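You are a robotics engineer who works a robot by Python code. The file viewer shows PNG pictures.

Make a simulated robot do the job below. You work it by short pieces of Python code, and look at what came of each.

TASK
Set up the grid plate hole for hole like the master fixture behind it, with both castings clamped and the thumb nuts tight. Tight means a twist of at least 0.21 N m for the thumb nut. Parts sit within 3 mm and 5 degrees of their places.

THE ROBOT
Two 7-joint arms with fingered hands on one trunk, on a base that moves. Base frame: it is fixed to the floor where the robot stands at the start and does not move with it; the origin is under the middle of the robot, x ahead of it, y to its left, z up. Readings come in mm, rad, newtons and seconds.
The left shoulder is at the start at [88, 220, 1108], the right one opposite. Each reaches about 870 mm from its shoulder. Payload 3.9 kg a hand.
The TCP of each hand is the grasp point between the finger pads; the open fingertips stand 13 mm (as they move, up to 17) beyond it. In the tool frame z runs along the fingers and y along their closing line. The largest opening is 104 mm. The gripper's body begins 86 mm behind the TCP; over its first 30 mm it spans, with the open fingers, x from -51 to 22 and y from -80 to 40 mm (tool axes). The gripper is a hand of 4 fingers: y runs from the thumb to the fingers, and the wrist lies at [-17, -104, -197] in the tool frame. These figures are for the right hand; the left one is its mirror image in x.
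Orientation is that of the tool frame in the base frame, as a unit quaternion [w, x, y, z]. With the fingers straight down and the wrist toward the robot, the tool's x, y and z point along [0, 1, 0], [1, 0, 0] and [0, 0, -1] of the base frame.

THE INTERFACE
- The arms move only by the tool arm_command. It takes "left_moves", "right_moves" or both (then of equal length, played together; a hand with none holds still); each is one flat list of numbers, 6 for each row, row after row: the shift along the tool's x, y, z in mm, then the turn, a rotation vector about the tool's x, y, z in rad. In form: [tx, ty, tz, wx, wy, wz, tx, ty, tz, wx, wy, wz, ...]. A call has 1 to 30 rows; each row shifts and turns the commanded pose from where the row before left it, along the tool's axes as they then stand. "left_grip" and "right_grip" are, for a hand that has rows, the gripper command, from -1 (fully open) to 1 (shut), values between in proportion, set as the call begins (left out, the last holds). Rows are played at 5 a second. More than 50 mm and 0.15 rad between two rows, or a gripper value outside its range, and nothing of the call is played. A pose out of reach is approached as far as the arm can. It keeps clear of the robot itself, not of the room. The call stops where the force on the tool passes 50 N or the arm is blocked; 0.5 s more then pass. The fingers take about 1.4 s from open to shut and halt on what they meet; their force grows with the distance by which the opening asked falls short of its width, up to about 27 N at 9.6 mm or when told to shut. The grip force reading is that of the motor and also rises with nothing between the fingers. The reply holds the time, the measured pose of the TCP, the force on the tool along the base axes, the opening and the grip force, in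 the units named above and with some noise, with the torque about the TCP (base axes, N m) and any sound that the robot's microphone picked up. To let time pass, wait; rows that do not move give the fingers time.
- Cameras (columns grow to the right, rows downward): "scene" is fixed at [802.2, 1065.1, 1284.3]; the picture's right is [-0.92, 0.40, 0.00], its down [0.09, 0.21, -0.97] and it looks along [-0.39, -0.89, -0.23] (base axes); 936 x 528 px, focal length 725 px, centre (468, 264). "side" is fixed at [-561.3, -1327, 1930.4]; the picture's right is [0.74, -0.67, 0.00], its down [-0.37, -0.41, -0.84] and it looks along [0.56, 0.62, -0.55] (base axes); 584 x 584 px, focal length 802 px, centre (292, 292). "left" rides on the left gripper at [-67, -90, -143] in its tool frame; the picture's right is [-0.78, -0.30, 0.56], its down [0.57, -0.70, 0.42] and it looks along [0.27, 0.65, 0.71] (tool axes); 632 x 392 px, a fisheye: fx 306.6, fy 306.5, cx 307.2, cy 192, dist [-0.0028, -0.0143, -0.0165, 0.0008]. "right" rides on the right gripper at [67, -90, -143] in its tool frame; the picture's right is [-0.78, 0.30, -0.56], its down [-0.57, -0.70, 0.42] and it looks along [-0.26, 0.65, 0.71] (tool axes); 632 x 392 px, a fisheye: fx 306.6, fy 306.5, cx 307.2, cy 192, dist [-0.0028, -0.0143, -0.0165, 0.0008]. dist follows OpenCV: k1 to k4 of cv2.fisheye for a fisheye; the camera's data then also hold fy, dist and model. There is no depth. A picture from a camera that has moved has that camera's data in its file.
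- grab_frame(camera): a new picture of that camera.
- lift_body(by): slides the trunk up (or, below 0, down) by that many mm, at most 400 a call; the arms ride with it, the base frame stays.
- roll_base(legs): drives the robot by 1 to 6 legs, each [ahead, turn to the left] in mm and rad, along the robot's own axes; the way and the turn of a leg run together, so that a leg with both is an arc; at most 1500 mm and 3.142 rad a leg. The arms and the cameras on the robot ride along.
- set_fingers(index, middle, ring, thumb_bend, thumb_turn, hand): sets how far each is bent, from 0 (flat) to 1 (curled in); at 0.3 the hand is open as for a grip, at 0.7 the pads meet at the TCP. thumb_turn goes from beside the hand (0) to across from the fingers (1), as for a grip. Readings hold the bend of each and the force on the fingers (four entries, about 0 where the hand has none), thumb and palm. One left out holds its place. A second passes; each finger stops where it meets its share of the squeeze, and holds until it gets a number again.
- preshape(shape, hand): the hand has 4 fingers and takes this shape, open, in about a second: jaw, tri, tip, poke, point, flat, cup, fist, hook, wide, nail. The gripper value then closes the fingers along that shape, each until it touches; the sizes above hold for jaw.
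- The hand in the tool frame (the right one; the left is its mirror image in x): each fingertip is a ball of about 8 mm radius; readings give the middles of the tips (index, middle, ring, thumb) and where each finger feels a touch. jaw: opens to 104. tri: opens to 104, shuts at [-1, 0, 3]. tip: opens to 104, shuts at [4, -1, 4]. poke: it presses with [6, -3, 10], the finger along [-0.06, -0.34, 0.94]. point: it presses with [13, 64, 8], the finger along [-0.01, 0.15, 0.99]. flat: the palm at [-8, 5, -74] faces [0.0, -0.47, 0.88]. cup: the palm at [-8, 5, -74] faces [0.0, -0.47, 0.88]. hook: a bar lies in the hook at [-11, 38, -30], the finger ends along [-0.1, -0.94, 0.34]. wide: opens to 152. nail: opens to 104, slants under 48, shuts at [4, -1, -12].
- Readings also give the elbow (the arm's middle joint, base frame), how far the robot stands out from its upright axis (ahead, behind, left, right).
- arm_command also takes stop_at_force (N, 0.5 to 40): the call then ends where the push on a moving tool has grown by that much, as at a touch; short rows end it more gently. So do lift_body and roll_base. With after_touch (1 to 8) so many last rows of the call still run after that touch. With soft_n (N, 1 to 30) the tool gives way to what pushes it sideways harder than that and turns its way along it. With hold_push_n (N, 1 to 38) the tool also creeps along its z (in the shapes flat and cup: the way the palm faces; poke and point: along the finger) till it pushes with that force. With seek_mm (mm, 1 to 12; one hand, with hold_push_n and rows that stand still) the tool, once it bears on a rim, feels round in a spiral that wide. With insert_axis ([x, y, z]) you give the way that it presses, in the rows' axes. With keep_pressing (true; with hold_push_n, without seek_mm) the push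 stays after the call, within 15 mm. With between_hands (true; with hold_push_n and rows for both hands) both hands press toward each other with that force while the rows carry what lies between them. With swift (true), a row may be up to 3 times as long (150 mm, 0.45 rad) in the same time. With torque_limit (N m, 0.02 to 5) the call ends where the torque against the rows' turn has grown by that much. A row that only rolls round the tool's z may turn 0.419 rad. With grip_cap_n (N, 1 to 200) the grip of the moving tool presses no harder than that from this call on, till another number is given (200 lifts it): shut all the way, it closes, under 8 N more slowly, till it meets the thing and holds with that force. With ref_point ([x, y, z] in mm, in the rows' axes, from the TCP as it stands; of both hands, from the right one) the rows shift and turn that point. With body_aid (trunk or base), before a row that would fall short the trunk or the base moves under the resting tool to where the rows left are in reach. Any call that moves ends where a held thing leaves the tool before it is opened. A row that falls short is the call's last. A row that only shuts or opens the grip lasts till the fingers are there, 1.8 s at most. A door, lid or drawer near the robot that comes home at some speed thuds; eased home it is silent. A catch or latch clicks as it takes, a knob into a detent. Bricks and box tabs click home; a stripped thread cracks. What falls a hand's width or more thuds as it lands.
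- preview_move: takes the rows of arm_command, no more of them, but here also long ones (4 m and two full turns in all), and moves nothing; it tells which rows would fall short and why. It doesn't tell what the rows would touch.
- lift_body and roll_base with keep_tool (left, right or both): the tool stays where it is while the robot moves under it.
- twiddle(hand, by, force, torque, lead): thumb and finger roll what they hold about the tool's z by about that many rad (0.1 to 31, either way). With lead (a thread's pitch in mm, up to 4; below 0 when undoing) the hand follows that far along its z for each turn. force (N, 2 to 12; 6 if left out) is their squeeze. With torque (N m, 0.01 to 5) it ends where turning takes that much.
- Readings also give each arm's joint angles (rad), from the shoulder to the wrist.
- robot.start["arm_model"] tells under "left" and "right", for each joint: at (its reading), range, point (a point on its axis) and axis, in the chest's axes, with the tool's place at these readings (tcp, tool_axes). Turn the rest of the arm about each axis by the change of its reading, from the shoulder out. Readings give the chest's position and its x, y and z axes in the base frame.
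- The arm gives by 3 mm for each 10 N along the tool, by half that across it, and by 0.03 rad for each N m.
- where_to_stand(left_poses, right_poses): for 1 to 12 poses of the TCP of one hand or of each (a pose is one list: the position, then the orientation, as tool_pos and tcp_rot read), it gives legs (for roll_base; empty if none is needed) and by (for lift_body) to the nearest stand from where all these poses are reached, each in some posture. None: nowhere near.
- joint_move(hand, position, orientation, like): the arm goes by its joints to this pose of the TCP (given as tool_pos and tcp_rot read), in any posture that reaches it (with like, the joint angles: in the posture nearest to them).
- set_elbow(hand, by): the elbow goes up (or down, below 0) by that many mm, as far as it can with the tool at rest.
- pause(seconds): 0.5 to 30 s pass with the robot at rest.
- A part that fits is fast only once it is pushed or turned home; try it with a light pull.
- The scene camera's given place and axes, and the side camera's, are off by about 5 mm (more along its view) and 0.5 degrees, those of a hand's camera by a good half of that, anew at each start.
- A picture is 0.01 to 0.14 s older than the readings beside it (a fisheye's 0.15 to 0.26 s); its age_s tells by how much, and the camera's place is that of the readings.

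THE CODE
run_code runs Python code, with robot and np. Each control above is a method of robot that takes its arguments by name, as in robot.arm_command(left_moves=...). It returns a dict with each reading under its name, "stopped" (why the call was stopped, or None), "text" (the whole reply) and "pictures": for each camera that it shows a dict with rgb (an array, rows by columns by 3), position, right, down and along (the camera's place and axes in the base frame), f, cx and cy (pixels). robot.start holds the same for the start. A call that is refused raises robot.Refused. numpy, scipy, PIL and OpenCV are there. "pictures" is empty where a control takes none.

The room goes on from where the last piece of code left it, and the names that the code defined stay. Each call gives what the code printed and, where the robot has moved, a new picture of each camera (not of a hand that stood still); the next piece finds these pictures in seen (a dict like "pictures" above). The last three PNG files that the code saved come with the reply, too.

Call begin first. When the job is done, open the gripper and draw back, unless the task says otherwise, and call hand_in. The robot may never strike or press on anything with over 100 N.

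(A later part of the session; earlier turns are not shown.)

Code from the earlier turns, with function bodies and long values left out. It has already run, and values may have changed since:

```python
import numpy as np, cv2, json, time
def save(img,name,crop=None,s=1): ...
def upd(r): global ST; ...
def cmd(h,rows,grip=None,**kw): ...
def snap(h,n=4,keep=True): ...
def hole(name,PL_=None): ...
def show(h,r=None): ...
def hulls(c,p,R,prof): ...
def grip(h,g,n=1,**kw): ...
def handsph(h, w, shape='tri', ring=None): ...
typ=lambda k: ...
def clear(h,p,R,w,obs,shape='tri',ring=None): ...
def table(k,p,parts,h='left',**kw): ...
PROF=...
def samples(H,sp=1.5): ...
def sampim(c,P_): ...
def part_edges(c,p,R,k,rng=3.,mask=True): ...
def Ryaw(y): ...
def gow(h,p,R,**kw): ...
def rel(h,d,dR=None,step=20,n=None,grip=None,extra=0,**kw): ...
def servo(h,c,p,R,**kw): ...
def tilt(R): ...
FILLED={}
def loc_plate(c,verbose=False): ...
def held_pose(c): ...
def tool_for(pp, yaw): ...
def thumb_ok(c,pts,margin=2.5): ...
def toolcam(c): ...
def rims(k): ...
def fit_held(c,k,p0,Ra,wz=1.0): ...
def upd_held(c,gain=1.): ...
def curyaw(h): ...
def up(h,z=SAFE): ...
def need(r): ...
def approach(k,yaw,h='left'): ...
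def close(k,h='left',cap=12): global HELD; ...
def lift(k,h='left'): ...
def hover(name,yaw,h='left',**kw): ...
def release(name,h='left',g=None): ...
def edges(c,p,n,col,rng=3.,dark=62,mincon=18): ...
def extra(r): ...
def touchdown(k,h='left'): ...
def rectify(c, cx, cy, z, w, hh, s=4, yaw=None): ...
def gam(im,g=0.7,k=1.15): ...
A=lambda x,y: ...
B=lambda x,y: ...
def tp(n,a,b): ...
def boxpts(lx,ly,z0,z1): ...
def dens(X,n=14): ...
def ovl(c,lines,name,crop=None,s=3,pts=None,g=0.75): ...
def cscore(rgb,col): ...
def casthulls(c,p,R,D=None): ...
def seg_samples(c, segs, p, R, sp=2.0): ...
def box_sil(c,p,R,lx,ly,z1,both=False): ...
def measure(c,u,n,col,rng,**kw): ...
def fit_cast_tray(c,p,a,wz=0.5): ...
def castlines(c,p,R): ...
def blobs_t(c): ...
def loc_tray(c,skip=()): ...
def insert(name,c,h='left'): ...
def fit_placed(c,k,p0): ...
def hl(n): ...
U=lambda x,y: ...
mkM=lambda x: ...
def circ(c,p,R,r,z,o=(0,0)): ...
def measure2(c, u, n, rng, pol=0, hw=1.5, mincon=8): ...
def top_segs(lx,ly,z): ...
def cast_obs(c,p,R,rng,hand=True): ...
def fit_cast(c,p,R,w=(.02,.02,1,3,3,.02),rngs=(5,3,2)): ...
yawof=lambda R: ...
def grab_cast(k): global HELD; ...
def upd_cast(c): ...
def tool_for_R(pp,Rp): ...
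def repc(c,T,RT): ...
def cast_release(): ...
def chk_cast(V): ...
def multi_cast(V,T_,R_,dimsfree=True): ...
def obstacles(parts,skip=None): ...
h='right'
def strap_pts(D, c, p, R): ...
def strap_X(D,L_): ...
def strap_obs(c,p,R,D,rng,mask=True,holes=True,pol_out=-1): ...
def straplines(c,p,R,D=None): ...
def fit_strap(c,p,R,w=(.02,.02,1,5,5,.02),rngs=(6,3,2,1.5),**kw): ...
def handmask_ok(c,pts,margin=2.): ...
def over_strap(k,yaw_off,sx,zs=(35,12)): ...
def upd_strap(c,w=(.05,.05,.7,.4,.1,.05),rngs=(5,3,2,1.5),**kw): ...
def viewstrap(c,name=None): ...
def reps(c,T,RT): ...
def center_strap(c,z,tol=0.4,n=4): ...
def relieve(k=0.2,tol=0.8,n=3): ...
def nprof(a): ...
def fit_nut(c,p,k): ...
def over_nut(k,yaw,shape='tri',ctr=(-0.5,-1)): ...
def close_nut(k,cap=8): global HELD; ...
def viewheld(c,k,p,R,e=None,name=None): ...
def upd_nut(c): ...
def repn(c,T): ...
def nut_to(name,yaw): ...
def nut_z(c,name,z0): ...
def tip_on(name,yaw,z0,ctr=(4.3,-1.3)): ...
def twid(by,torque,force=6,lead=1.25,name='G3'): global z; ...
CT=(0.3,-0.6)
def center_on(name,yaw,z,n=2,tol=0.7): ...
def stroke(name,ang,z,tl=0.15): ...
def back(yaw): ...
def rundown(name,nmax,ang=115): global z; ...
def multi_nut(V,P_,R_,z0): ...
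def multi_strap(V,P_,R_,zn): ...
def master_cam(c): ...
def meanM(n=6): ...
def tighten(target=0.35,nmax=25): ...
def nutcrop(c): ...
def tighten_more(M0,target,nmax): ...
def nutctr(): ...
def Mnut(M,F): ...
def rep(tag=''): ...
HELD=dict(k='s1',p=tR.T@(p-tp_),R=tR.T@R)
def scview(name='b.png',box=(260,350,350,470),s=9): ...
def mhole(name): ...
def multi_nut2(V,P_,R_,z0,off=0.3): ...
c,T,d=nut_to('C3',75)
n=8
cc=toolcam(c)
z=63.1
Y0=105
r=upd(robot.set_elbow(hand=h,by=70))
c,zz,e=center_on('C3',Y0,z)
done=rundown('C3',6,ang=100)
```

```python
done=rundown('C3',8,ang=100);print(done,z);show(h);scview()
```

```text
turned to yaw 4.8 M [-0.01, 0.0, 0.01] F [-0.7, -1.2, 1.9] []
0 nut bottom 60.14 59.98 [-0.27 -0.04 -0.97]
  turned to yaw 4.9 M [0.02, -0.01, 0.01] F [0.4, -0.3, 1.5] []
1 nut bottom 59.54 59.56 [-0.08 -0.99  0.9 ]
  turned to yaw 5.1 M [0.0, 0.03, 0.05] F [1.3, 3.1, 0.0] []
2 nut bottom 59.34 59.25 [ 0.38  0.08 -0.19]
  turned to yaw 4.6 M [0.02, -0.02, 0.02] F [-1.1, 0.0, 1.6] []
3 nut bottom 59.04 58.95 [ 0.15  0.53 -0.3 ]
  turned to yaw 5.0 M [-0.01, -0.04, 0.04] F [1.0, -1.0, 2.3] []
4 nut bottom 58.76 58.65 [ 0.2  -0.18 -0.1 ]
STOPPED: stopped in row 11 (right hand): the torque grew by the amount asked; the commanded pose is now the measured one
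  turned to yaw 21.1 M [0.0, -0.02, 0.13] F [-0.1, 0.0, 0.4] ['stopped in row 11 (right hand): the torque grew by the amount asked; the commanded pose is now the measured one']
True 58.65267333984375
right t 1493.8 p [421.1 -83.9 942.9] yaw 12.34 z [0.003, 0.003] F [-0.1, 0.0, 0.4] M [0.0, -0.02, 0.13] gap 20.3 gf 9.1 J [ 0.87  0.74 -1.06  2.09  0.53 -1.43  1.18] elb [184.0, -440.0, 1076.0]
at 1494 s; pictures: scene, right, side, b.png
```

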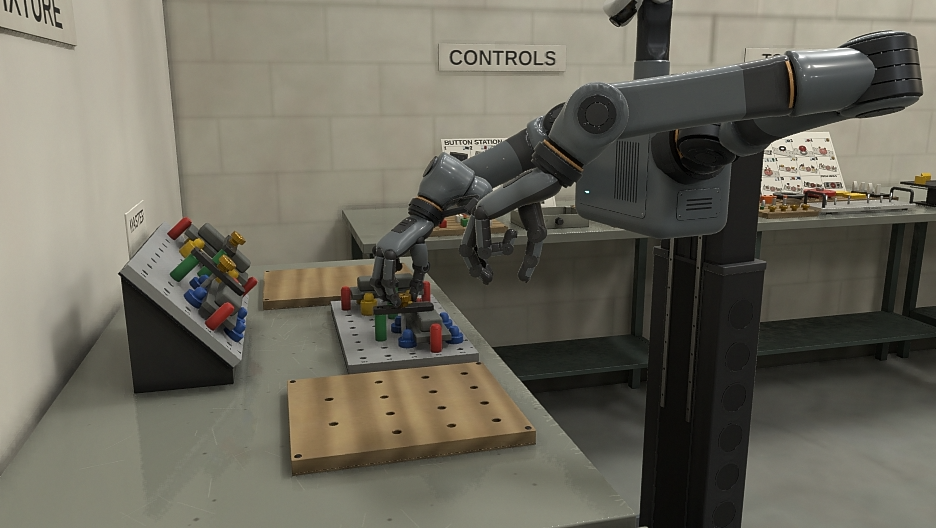

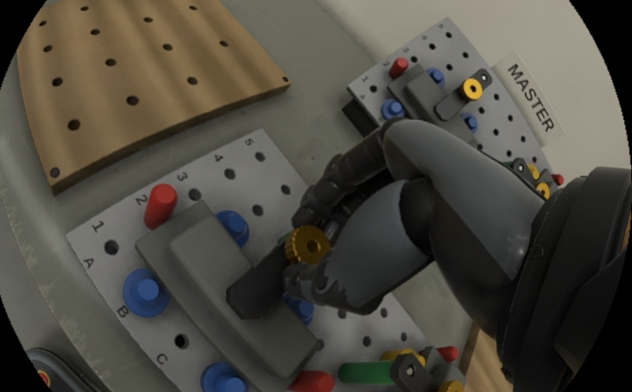

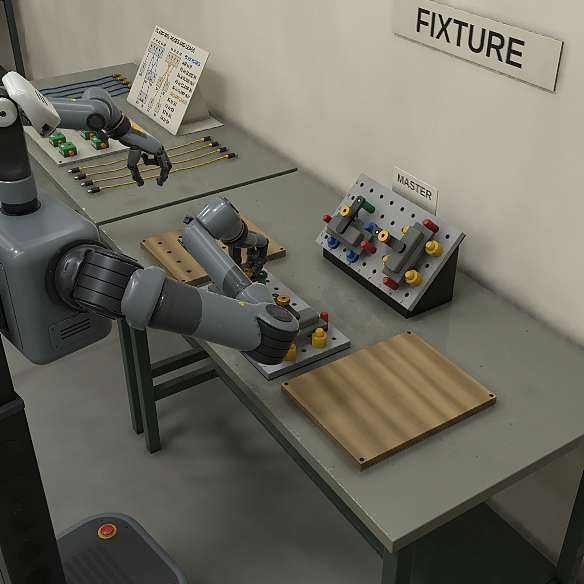

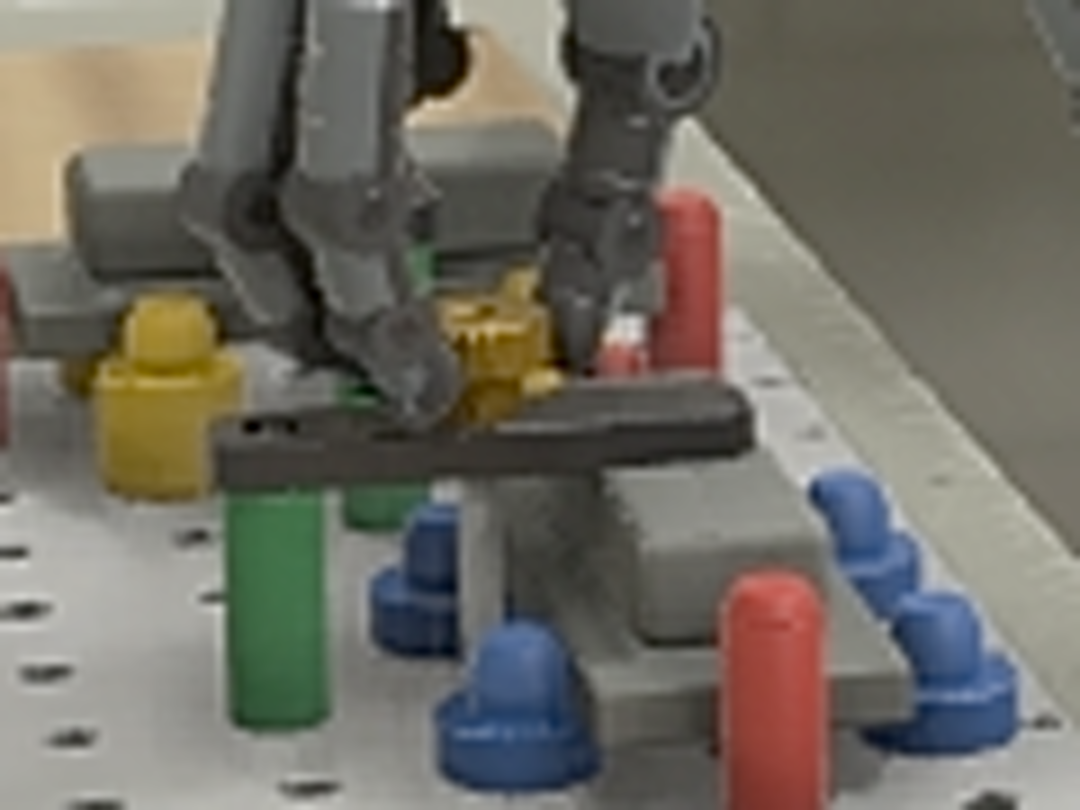

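```python
z=58.4;back(Y0);c,zz,e=center_on('C3',Y0,z,n=3,tol=0.6);print(zz,e)
M0,F0=meanM(10);print('zero',M0.round(3).tolist(),F0)
r=grip(h,1,n=3,grip_cap_n=200);m,F=rep('gripped');ims=[nutcrop(snap(h,4,keep=False))]
for i in range(14):
    r=cmd(h,[[0,0,0,0,0,0.028]]*(3 if m<0.25 else 2),ref_point=[CT[0],CT[1],0.],torque_limit=0.25);print(r[h+'_moment'],extra(r));m,F=rep();ims.append(nutcrop(snap(h,2,keep=False)))
    if m>0.325 or curyaw(h)<40 or abs(nutctr()[0][0])>3.5:break
    if np.hypot(*F[:2])>4: rel(h,[F[0]*.12,F[1]*.12,0])
while len(ims)%5: ims.append(0*ims[0])
save(np.vstack([np.hstack(ims[i:i+5]) for i in range(0,len(ims),5)]),'a.png',s=4)
```

```text
58.72 [-0.07 -0.03 -0.17]
zero [-0.003, -0.004, 0.005] [0.06 0.01 0.12]
gripped yaw 105.2 Mz 0.080 nut 0.083 F [-2.1  1.  -0.1] ctr [-0.3 -1.5] r 18.9 [16.5 11.5 23.9] [420.1 -82.9 943.5]
[0.02, 0.02, 0.11] []
 yaw 100.4 Mz 0.107 nut 0.111 F [-3.2  1.2 -0.4] ctr [-0.8 -1.5] r 19.2 [17.1 12.1 25.4] [420.  -83.  943.6]
[0.04, -0.01, 0.12] []
 yaw 95.6 Mz 0.120 nut 0.123 F [-2.8  0.4 -0.1] ctr [-1.9 -1.1] r 19.4 [16.3 11.  25.1] [420.3 -83.7 944.6]
[0.07, 0.01, 0.19] []
 yaw 90.8 Mz 0.158 nut 0.159 F [-2.8  1.3 -0.2] ctr [-1.9 -1.2] r 19.4 [17.4  9.2 24.2] [420.8 -83.7 944.7]
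[0.02, -0.01, 0.17] []
 yaw 86.0 Mz 0.128 nut 0.131 F [-3.4  0.7 -0.2] ctr [-1.9 -0.9] r 19.1 [16.1 10.5 24.9] [420.6 -83.4 944.7]
[0.01, -0.01, 0.14] []
 yaw 81.2 Mz 0.130 nut 0.132 F [-1.3  0.4 -0.2] ctr [-2.1 -1.1] r 19.2 [16.  11.8 25.7] [419.4 -82.7 943.9]
[0.04, 0.01, 0.18] []
 yaw 76.3 Mz 0.160 nut 0.163 F [-3.   0.6 -0.3] ctr [-1.2 -0.8] r 19.4 [18.   9.2 25. ] [419.8 -82.9 944. ]
[0.01, 0.03, 0.24] []
 yaw 71.6 Mz 0.177 nut 0.181 F [-2.4  0.3  0. ] ctr [-1.5 -1. ] r 19.5 [18.   8.7 25.1] [420.6 -84.  944.6]
[0.02, 0.0, 0.25] []
 yaw 66.7 Mz 0.198 nut 0.199 F [-2.   2.1 -0.3] ctr [-1.5 -1. ] r 19.5 [19.1  9.1 24.3] [420.6 -84.2 944.5]
[0.02, 0.01, 0.23] []
 yaw 61.8 Mz 0.193 nut 0.197 F [-3.2  1.2 -1.5] ctr [-1.5 -0.8] r 19.3 [19.4  8.4 25.6] [420.8 -84.2 944.6]
[0.01, 0.02, 0.23] []
 yaw 57.0 Mz 0.203 nut 0.205 F [-1.3 -0.3 -0. ] ctr [-1.1 -1.9] r 19.3 [18.7 10.  26.2] [420.5 -84.  944.6]
[0.02, 0.03, 0.29] []
 yaw 52.3 Mz 0.212 nut 0.217 F [-1.7  2.3 -0.7] ctr [-0.4 -1.6] r 19.5 [19.4  9.5 24.5] [420.7 -84.2 944.7]
[0.05, -0.02, 0.23] []
 yaw 47.7 Mz 0.207 nut 0.212 F [-1.8  3.1 -0.9] ctr [-1.8 -1.4] r 18.6 [19.5 10.1 24.7] [420.5 -84.1 944.7]
[0.02, 0.01, 0.3] []
 yaw 43.0 Mz 0.242 nut 0.245 F [-1.3  2.3 -0.2] ctr [-0.4 -1.1] r 19.1 [19.9  9.5 25.1] [420.5 -84.1 944.7]
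[0.03, -0.03, 0.32] []
 yaw 38.2 Mz 0.343 nut 0.348 F [-2.5  2.7 -0.5] ctr [-0.6 -1.3] r 19.2 [21.1  8.4 26.7] [420.5 -83.7 943.8]
at 1558 s; pictures: scene, right, side, a.png
```

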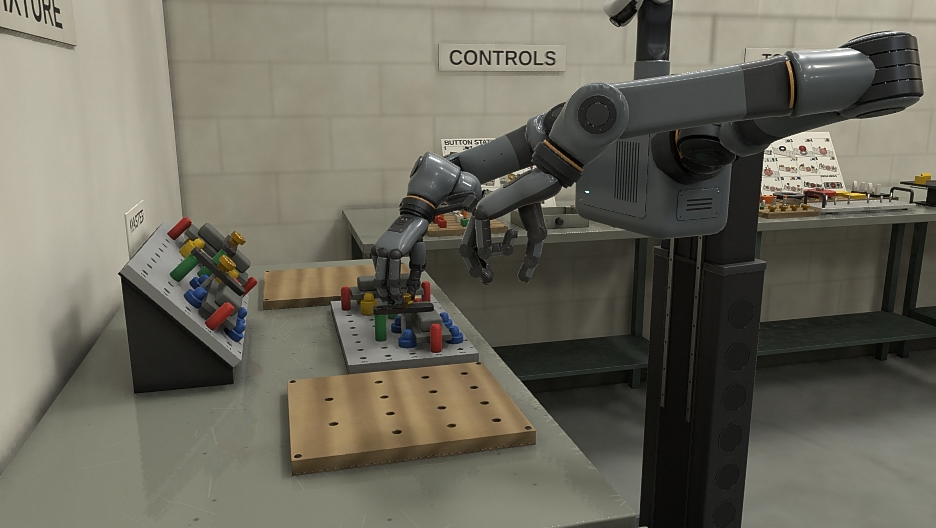

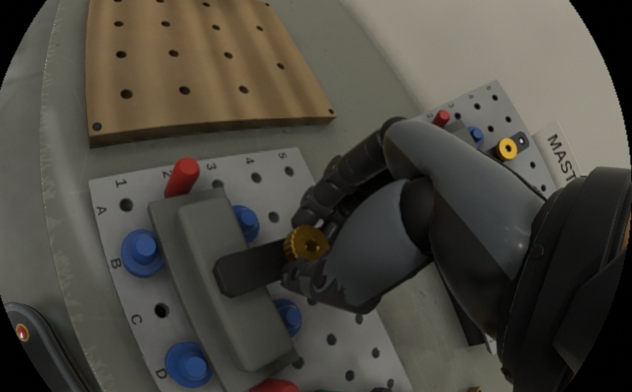

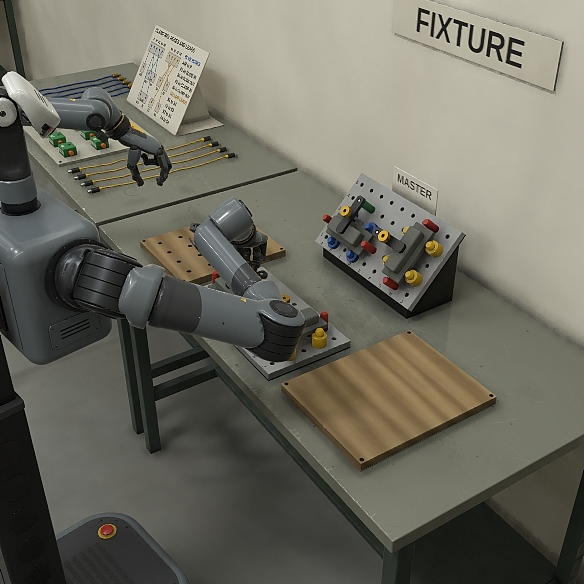

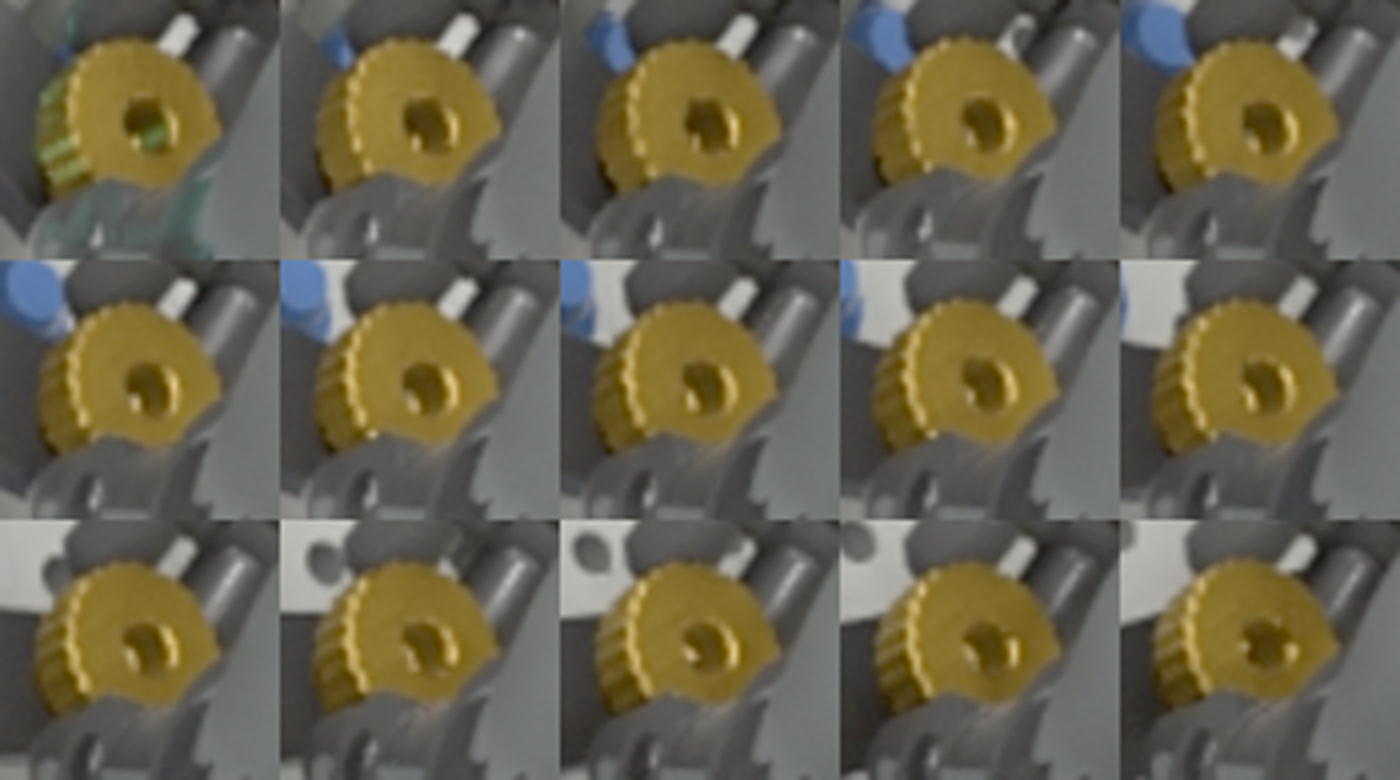

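```python
back(100);c,zz,e=center_on('C3',100,58.3,n=3,tol=0.6);print(zz,e)
M0,F0=meanM(10);print('zero',M0.round(3).tolist(),F0)
r=grip(h,1,n=3,grip_cap_n=200);m,F=rep('gripped');ims=[nutcrop(snap(h,4,keep=False))]
for i in range(9):
    r=cmd(h,[[0,0,0,0,0,0.028]]*2,ref_point=[CT[0],CT[1],0.],torque_limit=0.25);print(r[h+'_moment'],extra(r));m,F=rep();ims.append(nutcrop(snap(h,2,keep=False)))
    if m>0.325 or curyaw(h)<40 or abs(nutctr()[0][0])>3.5:break
    if np.hypot(*F[:2])>4: rel(h,[F[0]*.12,F[1]*.12,0])
while len(ims)%5: ims.append(0*ims[0])
save(np.vstack([np.hstack(ims[i:i+5]) for i in range(0,len(ims),5)]),'a.png',s=4)
```

```text
58.38 [-0.07  0.43  0.22]
zero [-0.013, -0.011, 0.009] [-0.07  0.04 -0.02]
gripped yaw 100.0 Mz 0.031 nut 0.032 F [-0.4 -0.4  0. ] ctr [-0.3 -1.1] r 18.6 [14.6 11.5 25.2] [420.9 -84.6 943.7]
[0.08, 0.0, 0.08] []
 yaw 96.9 Mz 0.089 nut 0.090 F [-0.9 -0.2  0.1] ctr [-1.3 -0.9] r 18.8 [14.6 10.8 24.5] [420.6 -84.5 943.8]
[-0.01, -0.01, 0.08] []
 yaw 94.1 Mz 0.136 nut 0.140 F [-1.3 -2.3 -0.1] ctr [-1.3 -1.2] r 19.1 [13.4  9.4 24.4] [420.8 -84.2 943.9]
[0.02, 0.04, 0.17] []
 yaw 90.8 Mz 0.156 nut 0.157 F [-1.4 -2.5  0.2] ctr [-0.1 -0.3] r 19.0 [13.8 10.2 24.8] [420.8 -84.4 943.8]
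[0.01, -0.02, 0.21] []
 yaw 87.8 Mz 0.178 nut 0.178 F [-0.9 -0.9 -0.2] ctr [ 0.9 -0.8] r 19.1 [14.9 10.2 23.7] [420.8 -84.6 944. ]
[0.01, -0.01, 0.24] []
 yaw 84.6 Mz 0.233 nut 0.233 F [-0.8 -1.   0. ] ctr [ 0.9 -1.1] r 19.4 [15.8  9.8 24. ] [421.  -84.8 944.1]
[0.0, 0.03, 0.22] []
 yaw 81.3 Mz 0.204 nut 0.202 F [-1.9 -2.6  0.1] ctr [ 0.8 -0.8] r 19.0 [15.2 10.5 25.9] [420.7 -84.7 943.9]
[0.02, 0.01, 0.27] []
 yaw 78.2 Mz 0.259 nut 0.258 F [-1.1 -2.9  0.1] ctr [ 0.3 -0.4] r 18.9 [16.6  9.7 26.6] [420.7 -84.9 944.1]
[0.02, 0.0, 0.34] []
 yaw 74.8 Mz 0.276 nut 0.275 F [-1.5 -3.   0.1] ctr [ 0.3 -0.4] r 18.9 [16.8  9.9 26.8] [420.6 -84.9 944.1]
[0.04, -0.02, 0.31] []
 yaw 72.0 Mz 0.276 nut 0.275 F [-2.6 -3.   0. ] ctr [ 0.3 -0.4] r 18.9 [16.5  9.7 27. ] [420.8 -84.9 944.1]
at 1603 s; pictures: scene, right, side, a.png
```

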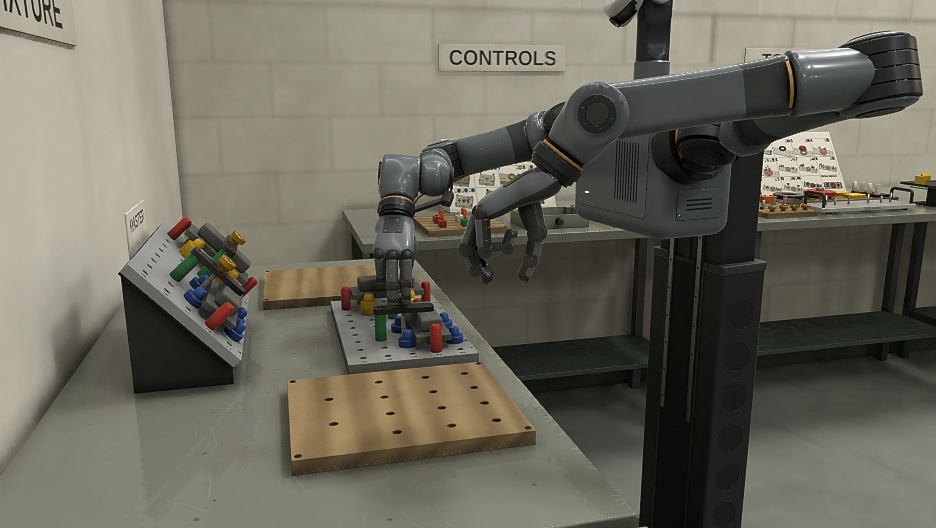

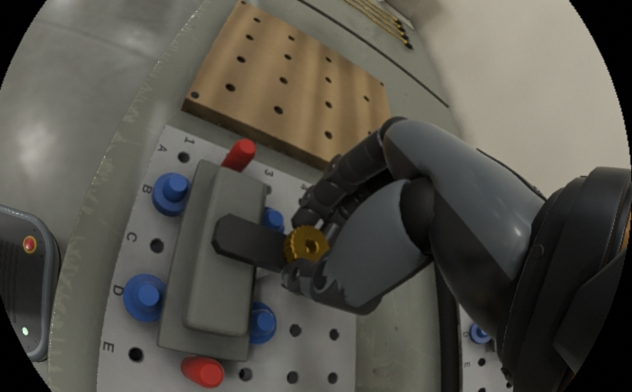

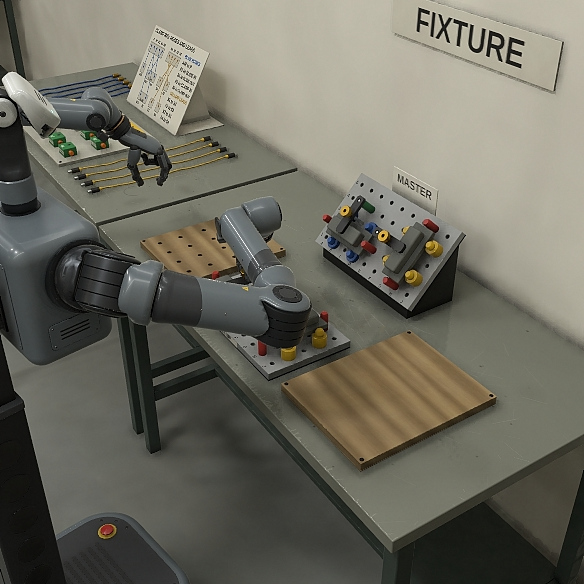

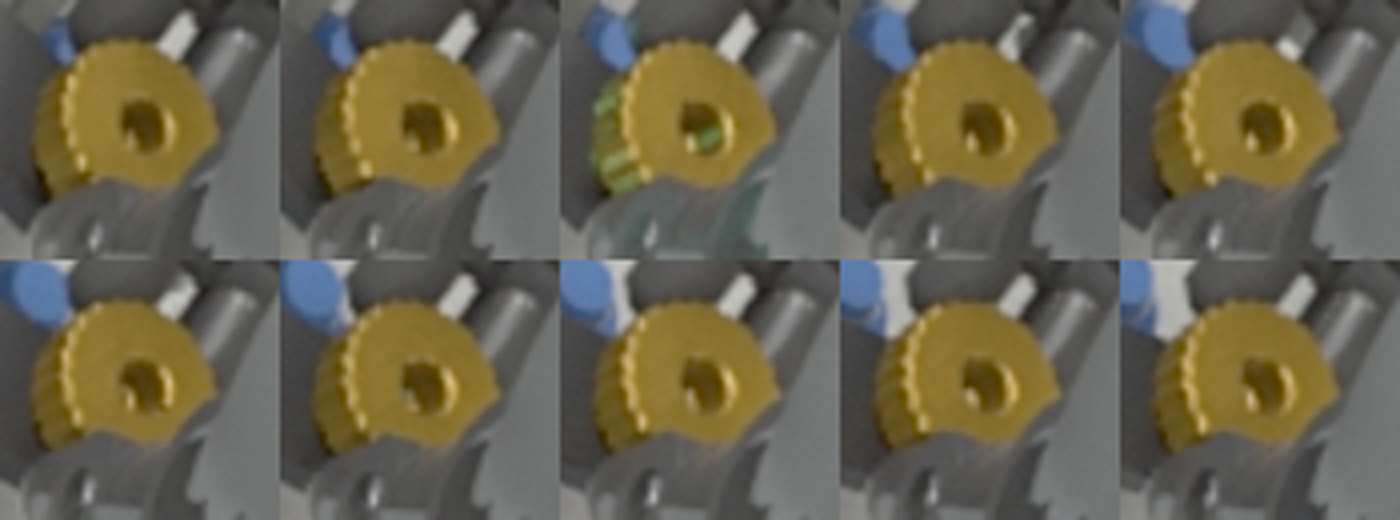

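```python
ims=[nutcrop(snap(h,3,keep=False))];ms=[]
for i in range(7):
    r=cmd(h,[[0,0,0,0,0,0.03]]*3,ref_point=[CT[0],CT[1],0.],torque_limit=0.25);print(r[h+'_moment'],extra(r),r.get('right_touch'));m,F=rep();ims.append(nutcrop(snap(h,3,keep=False)));ms.append(m)
    if m>0.36 or (len(ms)>1 and min(ms[-2:])>0.32) or curyaw(h)<38 or abs(nutctr()[0][0])>3.5:break
    if np.hypot(*F[:2])>4: rel(h,[F[0]*.12,F[1]*.12,0])
while len(ims)%4: ims.append(0*ims[0])
save(np.vstack([np.hstack(ims[i:i+4]) for i in range(0,len(ims),4)]),'a.png',s=5)
```

```text
[0.03, -0.05, 0.33] [] [[5.7, 11.4, 4.4], [-8.1, 11.3, 3.7], None, [0.4, -14.6, 2.4]]
 yaw 66.6 Mz 0.308 nut 0.308 F [-1.5 -3.2  0.2] ctr [ 0.  -0.7] r 19.3 [16.2 10.8 27.1] [420.6 -84.6 944.1]
[0.03, -0.03, 0.39] [] [[6.2, 11.9, 3.7], [-8.5, 11.2, 4.0], None, [-0.1, -14.8, 1.8]]
 yaw 61.0 Mz 0.119 nut 0.127 F [-2.4 -0.7  0. ] ctr [-3.  -1.3] r 18.3 [ 9.8 19.8 28.6] [418.2 -81.  944.7]
at 1610 s; pictures: scene, right, side, a.png
```

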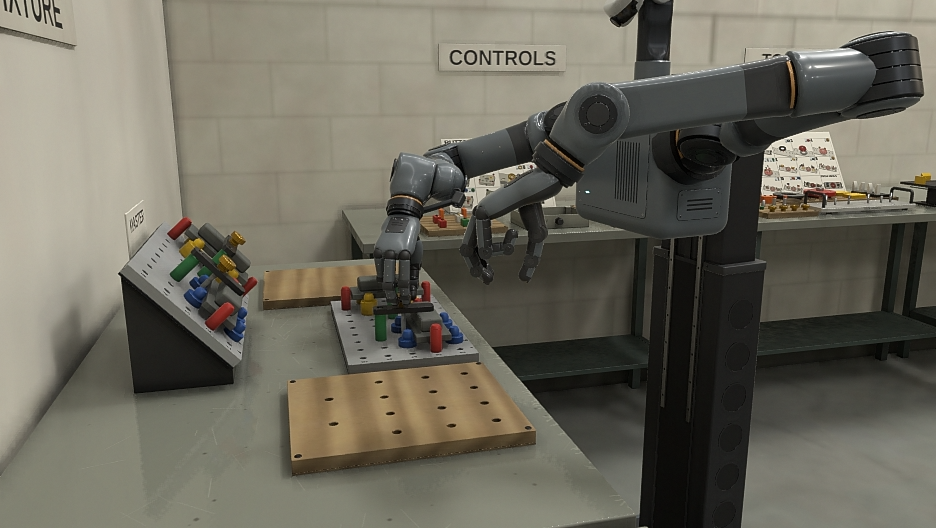

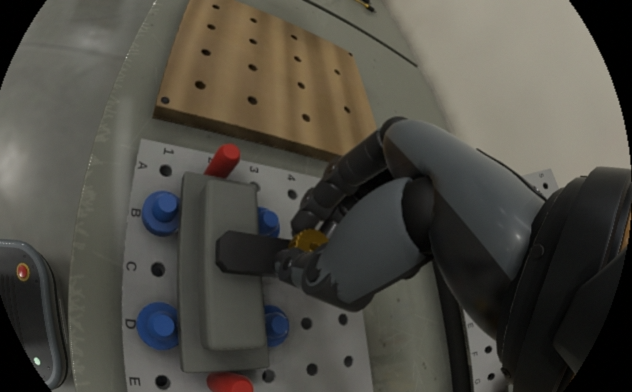

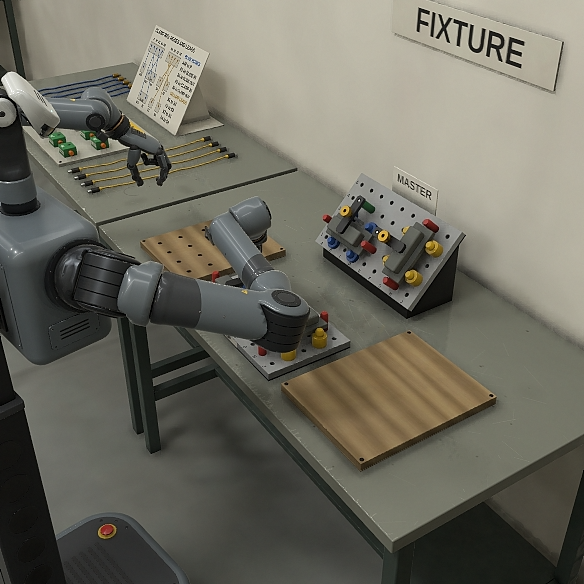

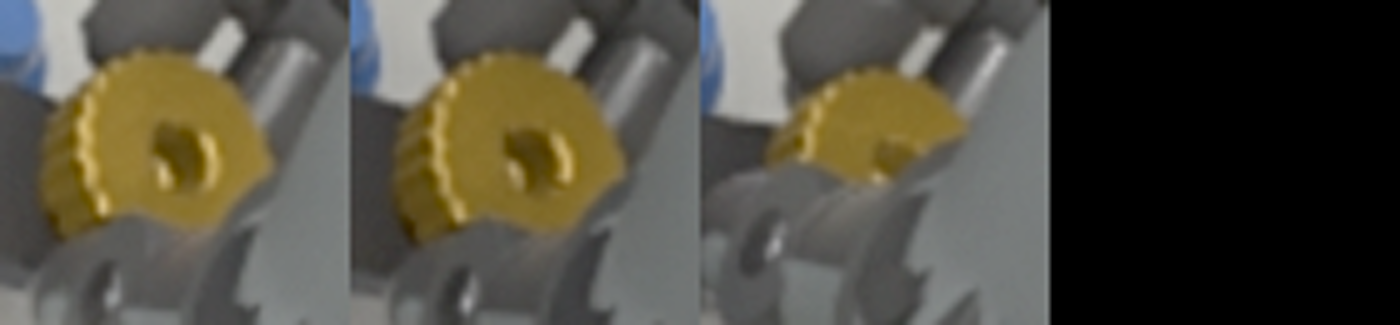

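```python
r=grip(h,0.24,n=2);print(extra(r));show(h)
rel(h,[0,0,25],step=6,stop_at_force=4)
c,z=tip_on('C3',100,58.4,ctr=CT)
c,zz,e=center_on('C3',100,58.4,n=3,tol=0.6);print(zz,e)
M0,F0=meanM(10);print('zero',M0.round(3).tolist(),F0)
r=grip(h,1,n=3,grip_cap_n=200);m,F=rep('gripped');ims=[nutcrop(snap(h,4,keep=False))]
for i in range(6):
    r=cmd(h,[[0,0,0,0,0,0.03]]*(3 if m<0.2 else 2),ref_point=[CT[0],CT[1],0.],torque_limit=0.25);print(r[h+'_moment'],extra(r));m,F=rep();ims.append(nutcrop(snap(h,3,keep=False)))
    if m>0.285 or abs(nutctr()[0][0])>3.5:break
r=grip(h,0.24,n=2);print(extra(r))
while len(ims)%4: ims.append(0*ims[0])
save(np.vstack([np.hstack(ims[i:i+4]) for i in range(0,len(ims),4)]),'a.png',s=5)
```

```text
[]
right t 1612.6 p [419.2 -81.2 943.3] yaw 51.83 z [-0.004, -0.001] F [0.7, -0.7, -0.1] M [-0.02, 0.02, 0.02] gap 39.1 gf 0.0 J [ 0.96  0.92 -1.06  2.06  1.02 -1.01  0.43] elb [180.0, -474.0, 1124.0]
nut bottom 58.36 99
[ 0.93 -0.54 34.56] (58.59, 107)
[-0.82  0.21 16.61] (58.49, 89)
[ 0.48  0.42 16.58] (58.46, 106)
58.36 [ 0.29 -0.53 -1.02]
zero [-0.0, 0.006, 0.001] [ 0.03 -0.04  0.11]
gripped yaw 99.8 Mz -0.051 nut -0.053 F [ 0.7 -2.4  0. ] ctr [1.3 1. ] r 18.5 [12.7 12.4 26.3] [421.5 -86.1 942. ]
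[-0.01, -0.01, 0.06] []
 yaw 95.0 Mz 0.069 nut 0.065 F [-0.9 -3.3 -0.2] ctr [ 1.3 -0. ] r 19.3 [12.8 11.1 26. ] [421.1 -83.9 942.4]
[-0.01, 0.0, 0.21] []
 yaw 90.2 Mz 0.216 nut 0.212 F [-0.7 -3.7 -0.1] ctr [1.3 0. ] r 19.2 [14.6 10.  25.6] [421.2 -83.8 942.4]
[0.02, 0.02, 0.35] []
 yaw 86.5 Mz 0.297 nut 0.293 F [-0.9 -3.  -0.2] ctr [1.2 0.1] r 19.2 [15.4 10.  25.7] [421.4 -83.8 942.6]
[]
at 1646 s; pictures: scene, right, side, a.png
```

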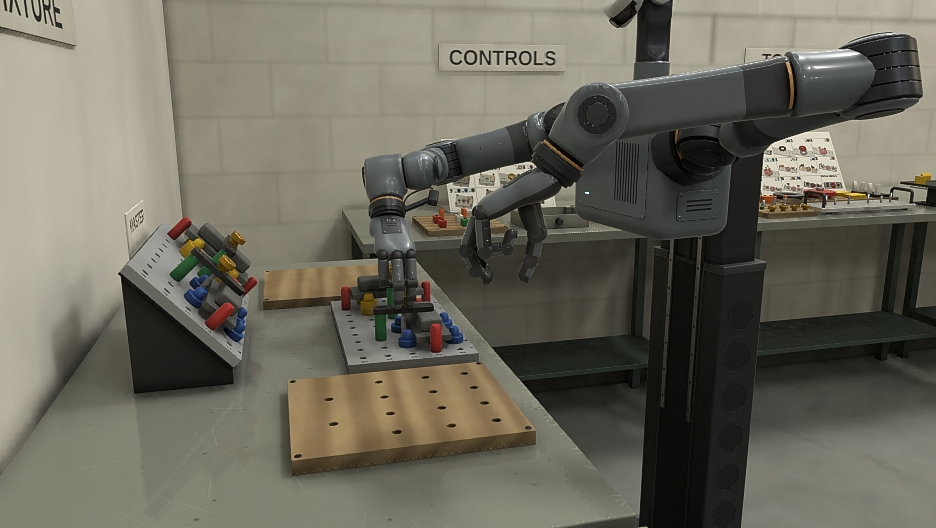

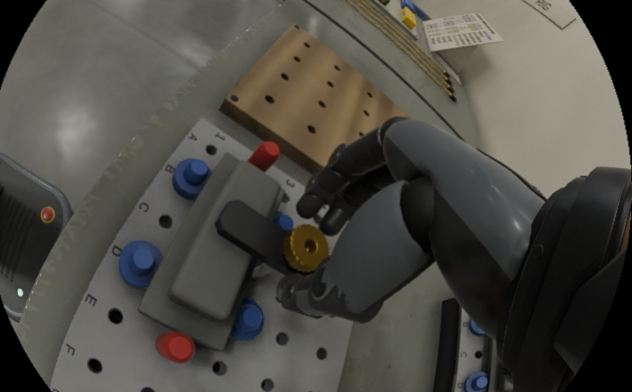

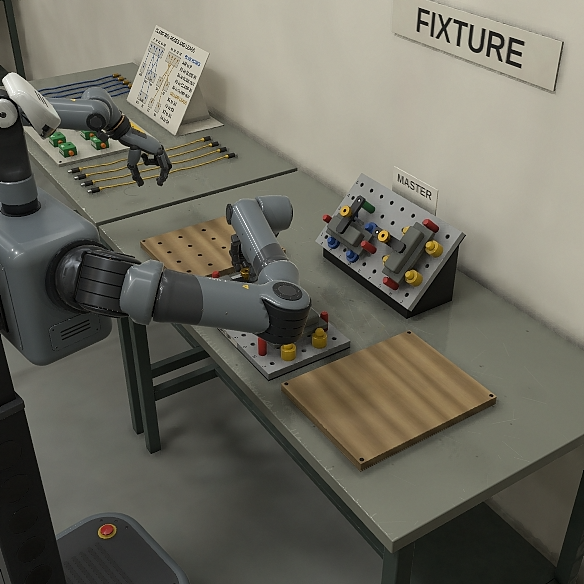

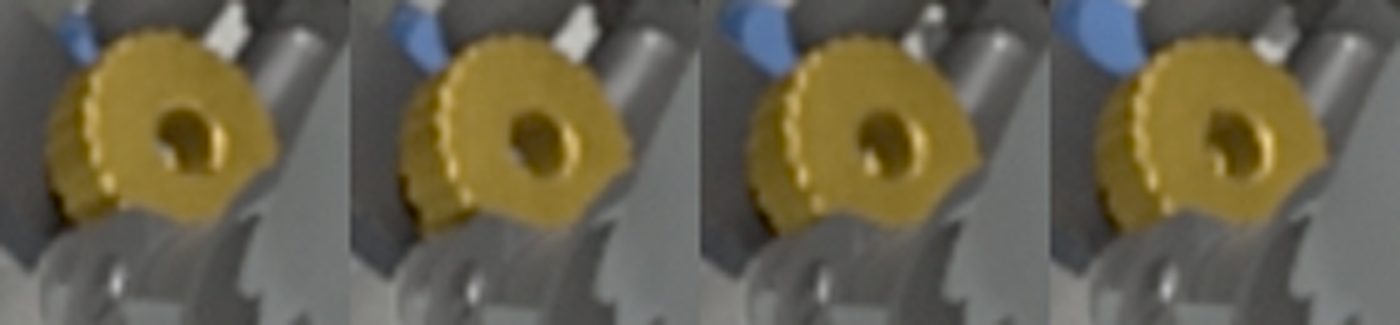

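```python
rel(h,[0,0,30],step=8,stop_at_force=4);up(h,1015)
need(gow(h,hole('G3')+[0,0,145],Ryaw(100),step=25))
c,z=tip_on('G3',100,72.4,ctr=CT)
c,zz,e=center_on('G3',100,72.0,n=3,tol=0.6);print(zz,e)
M0,F0=meanM(10);print('zero',M0.round(3).tolist(),F0)
r=grip(h,1,n=3,grip_cap_n=200);m,F=rep('gripped');ims=[nutcrop(snap(h,4,keep=False))]
for i in range(7):
    r=cmd(h,[[0,0,0,0,0,0.03]]*(3 if m<0.2 else 2),ref_point=[CT[0],CT[1],0.],torque_limit=0.25);print(r[h+'_moment'],extra(r));m,F=rep();ims.append(nutcrop(snap(h,3,keep=False)))
    if m>0.295 or abs(nutctr()[0][0])>3.5:break
r=grip(h,0.24,n=2);print(extra(r))
while len(ims)%4: ims.append(0*ims[0])
save(np.vstack([np.hstack(ims[i:i+4]) for i in range(0,len(ims),4)]),'a.png',s=5)
```

```text
nut bottom 72.67 94
[ 0.36 -0.45 36.55] (72.82, 102)
[ 0.71 -0.97 15.75] (72.36, 101)
[ 0.36 -0.27 16.68] (72.1, 101)
71.98 [ 0.02 -0.44  0.4 ]
zero [-0.007, 0.008, -0.002] [ 0.   -0.06 -0.01]
gripped yaw 100.1 Mz -0.003 nut -0.005 F [ 0.5 -1.3  0.1] ctr [ 1.4 -0.1] r 19.3 [ 7.9  8.8 17. ] [ 396.4 -241.7  958.5]
[0.04, -0.01, 0.13] []
 yaw 95.1 Mz 0.150 nut 0.144 F [-0.5 -2.6  1.1] ctr [ 2.3 -0.6] r 18.9 [13.1 11.1 25.9] [ 396.2 -241.5  958.5]
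[0.01, -0.01, 0.27] []
 yaw 90.2 Mz 0.315 nut 0.307 F [ 1.3 -3.4  1. ] ctr [ 2.2 -0.3] r 18.6 [14.1 10.1 27.1] [ 396.4 -241.5  958.5]
[]
at 1677 s; pictures: scene, right, side, a.png
```

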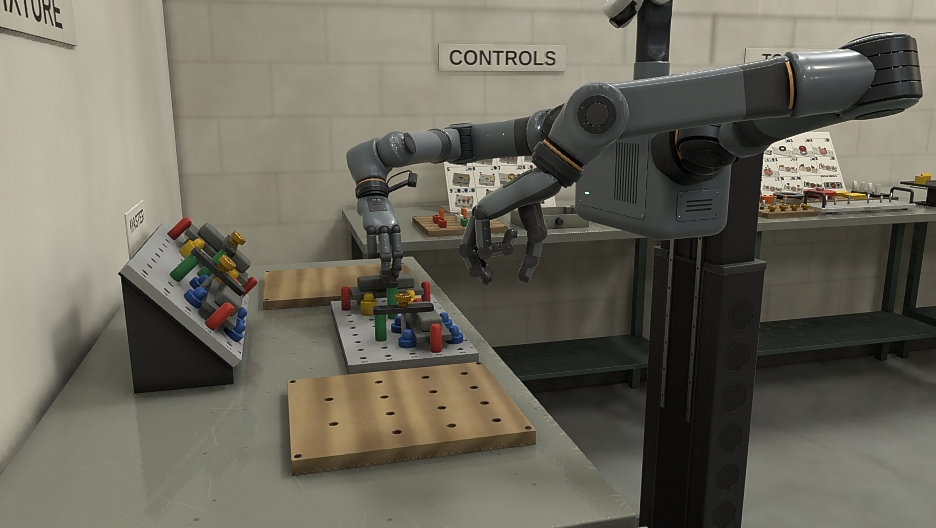

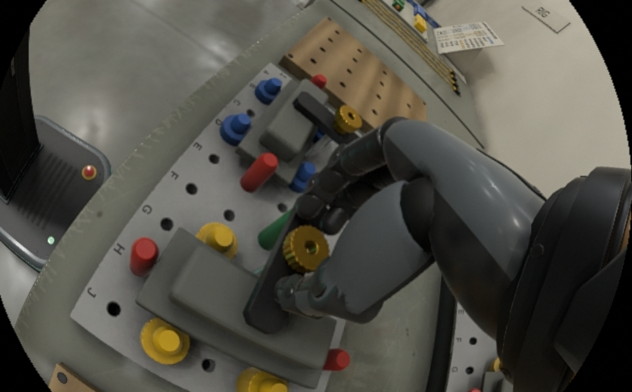

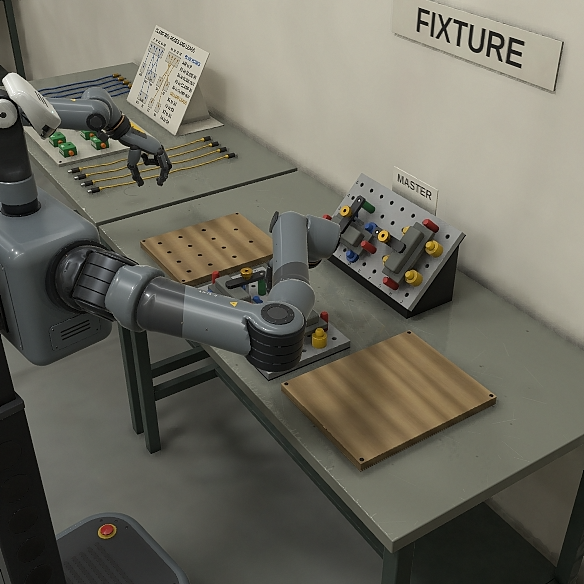

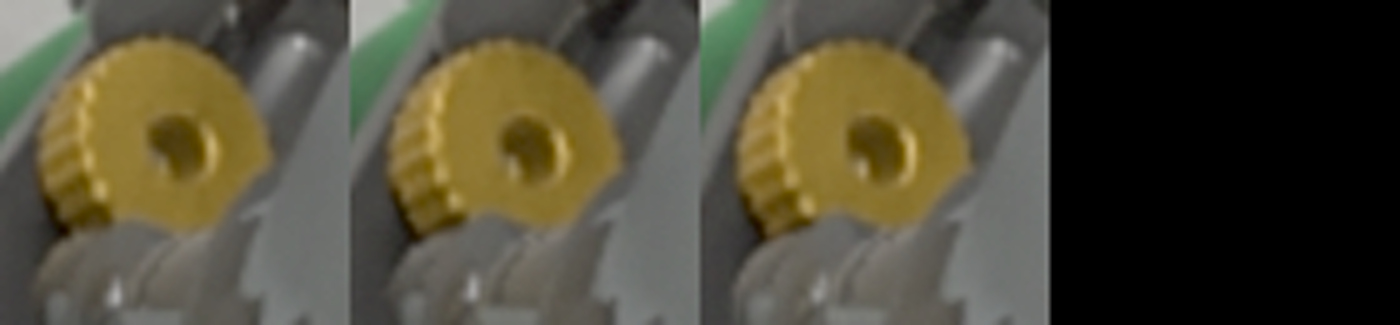

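```python
rel(h,[0,0,30],step=8,stop_at_force=4);up(h,1015)
VF=[]
for nm,dd,yaw in(('G3',[25,-10,135],95),('G3',[30,30,135],45),('H3',[30,-50,135],10),('F3',[40,-20,150],10),('D3',[30,-30,135],10),('C3',[20,-10,125],45),('C3',[20,10,125],90),('E3',[30,0,170],70)):
    need(gow(h,hole(nm)+dd,Ryaw(yaw),step=20));c=loc_plate(snap(h));VF.append(c);print(nm,len(c['m']),round(c['err'],2))
print(FILLED)
save(np.vstack([np.hstack([gam(c['rgb'],.8,1.05) for c in VF[i:i+2]]) for i in range(0,8,2)]),'a.png',s=1)
```

```text
G3 9 0.11
G3 14 0.15
H3 12 0.07
F3 14 0.11
D3 12 0.13
C3 11 0.13
C3 9 0.11
E3 14 0.13
{'y4': 'J2', 'y2': 'J4', 'y3': 'G4', 'y1': 'G2', 'b2': 'B1', 'b1': 'D1', 'b4': 'B3', 'b3': 'D3', 'r1': 'H1', 'r2': 'H5', 'r3': 'E2', 'r4': 'A2', 'g1': 'C4', 'g2': 'F3'}
at 1696 s; pictures: scene, right, side, a.png
```

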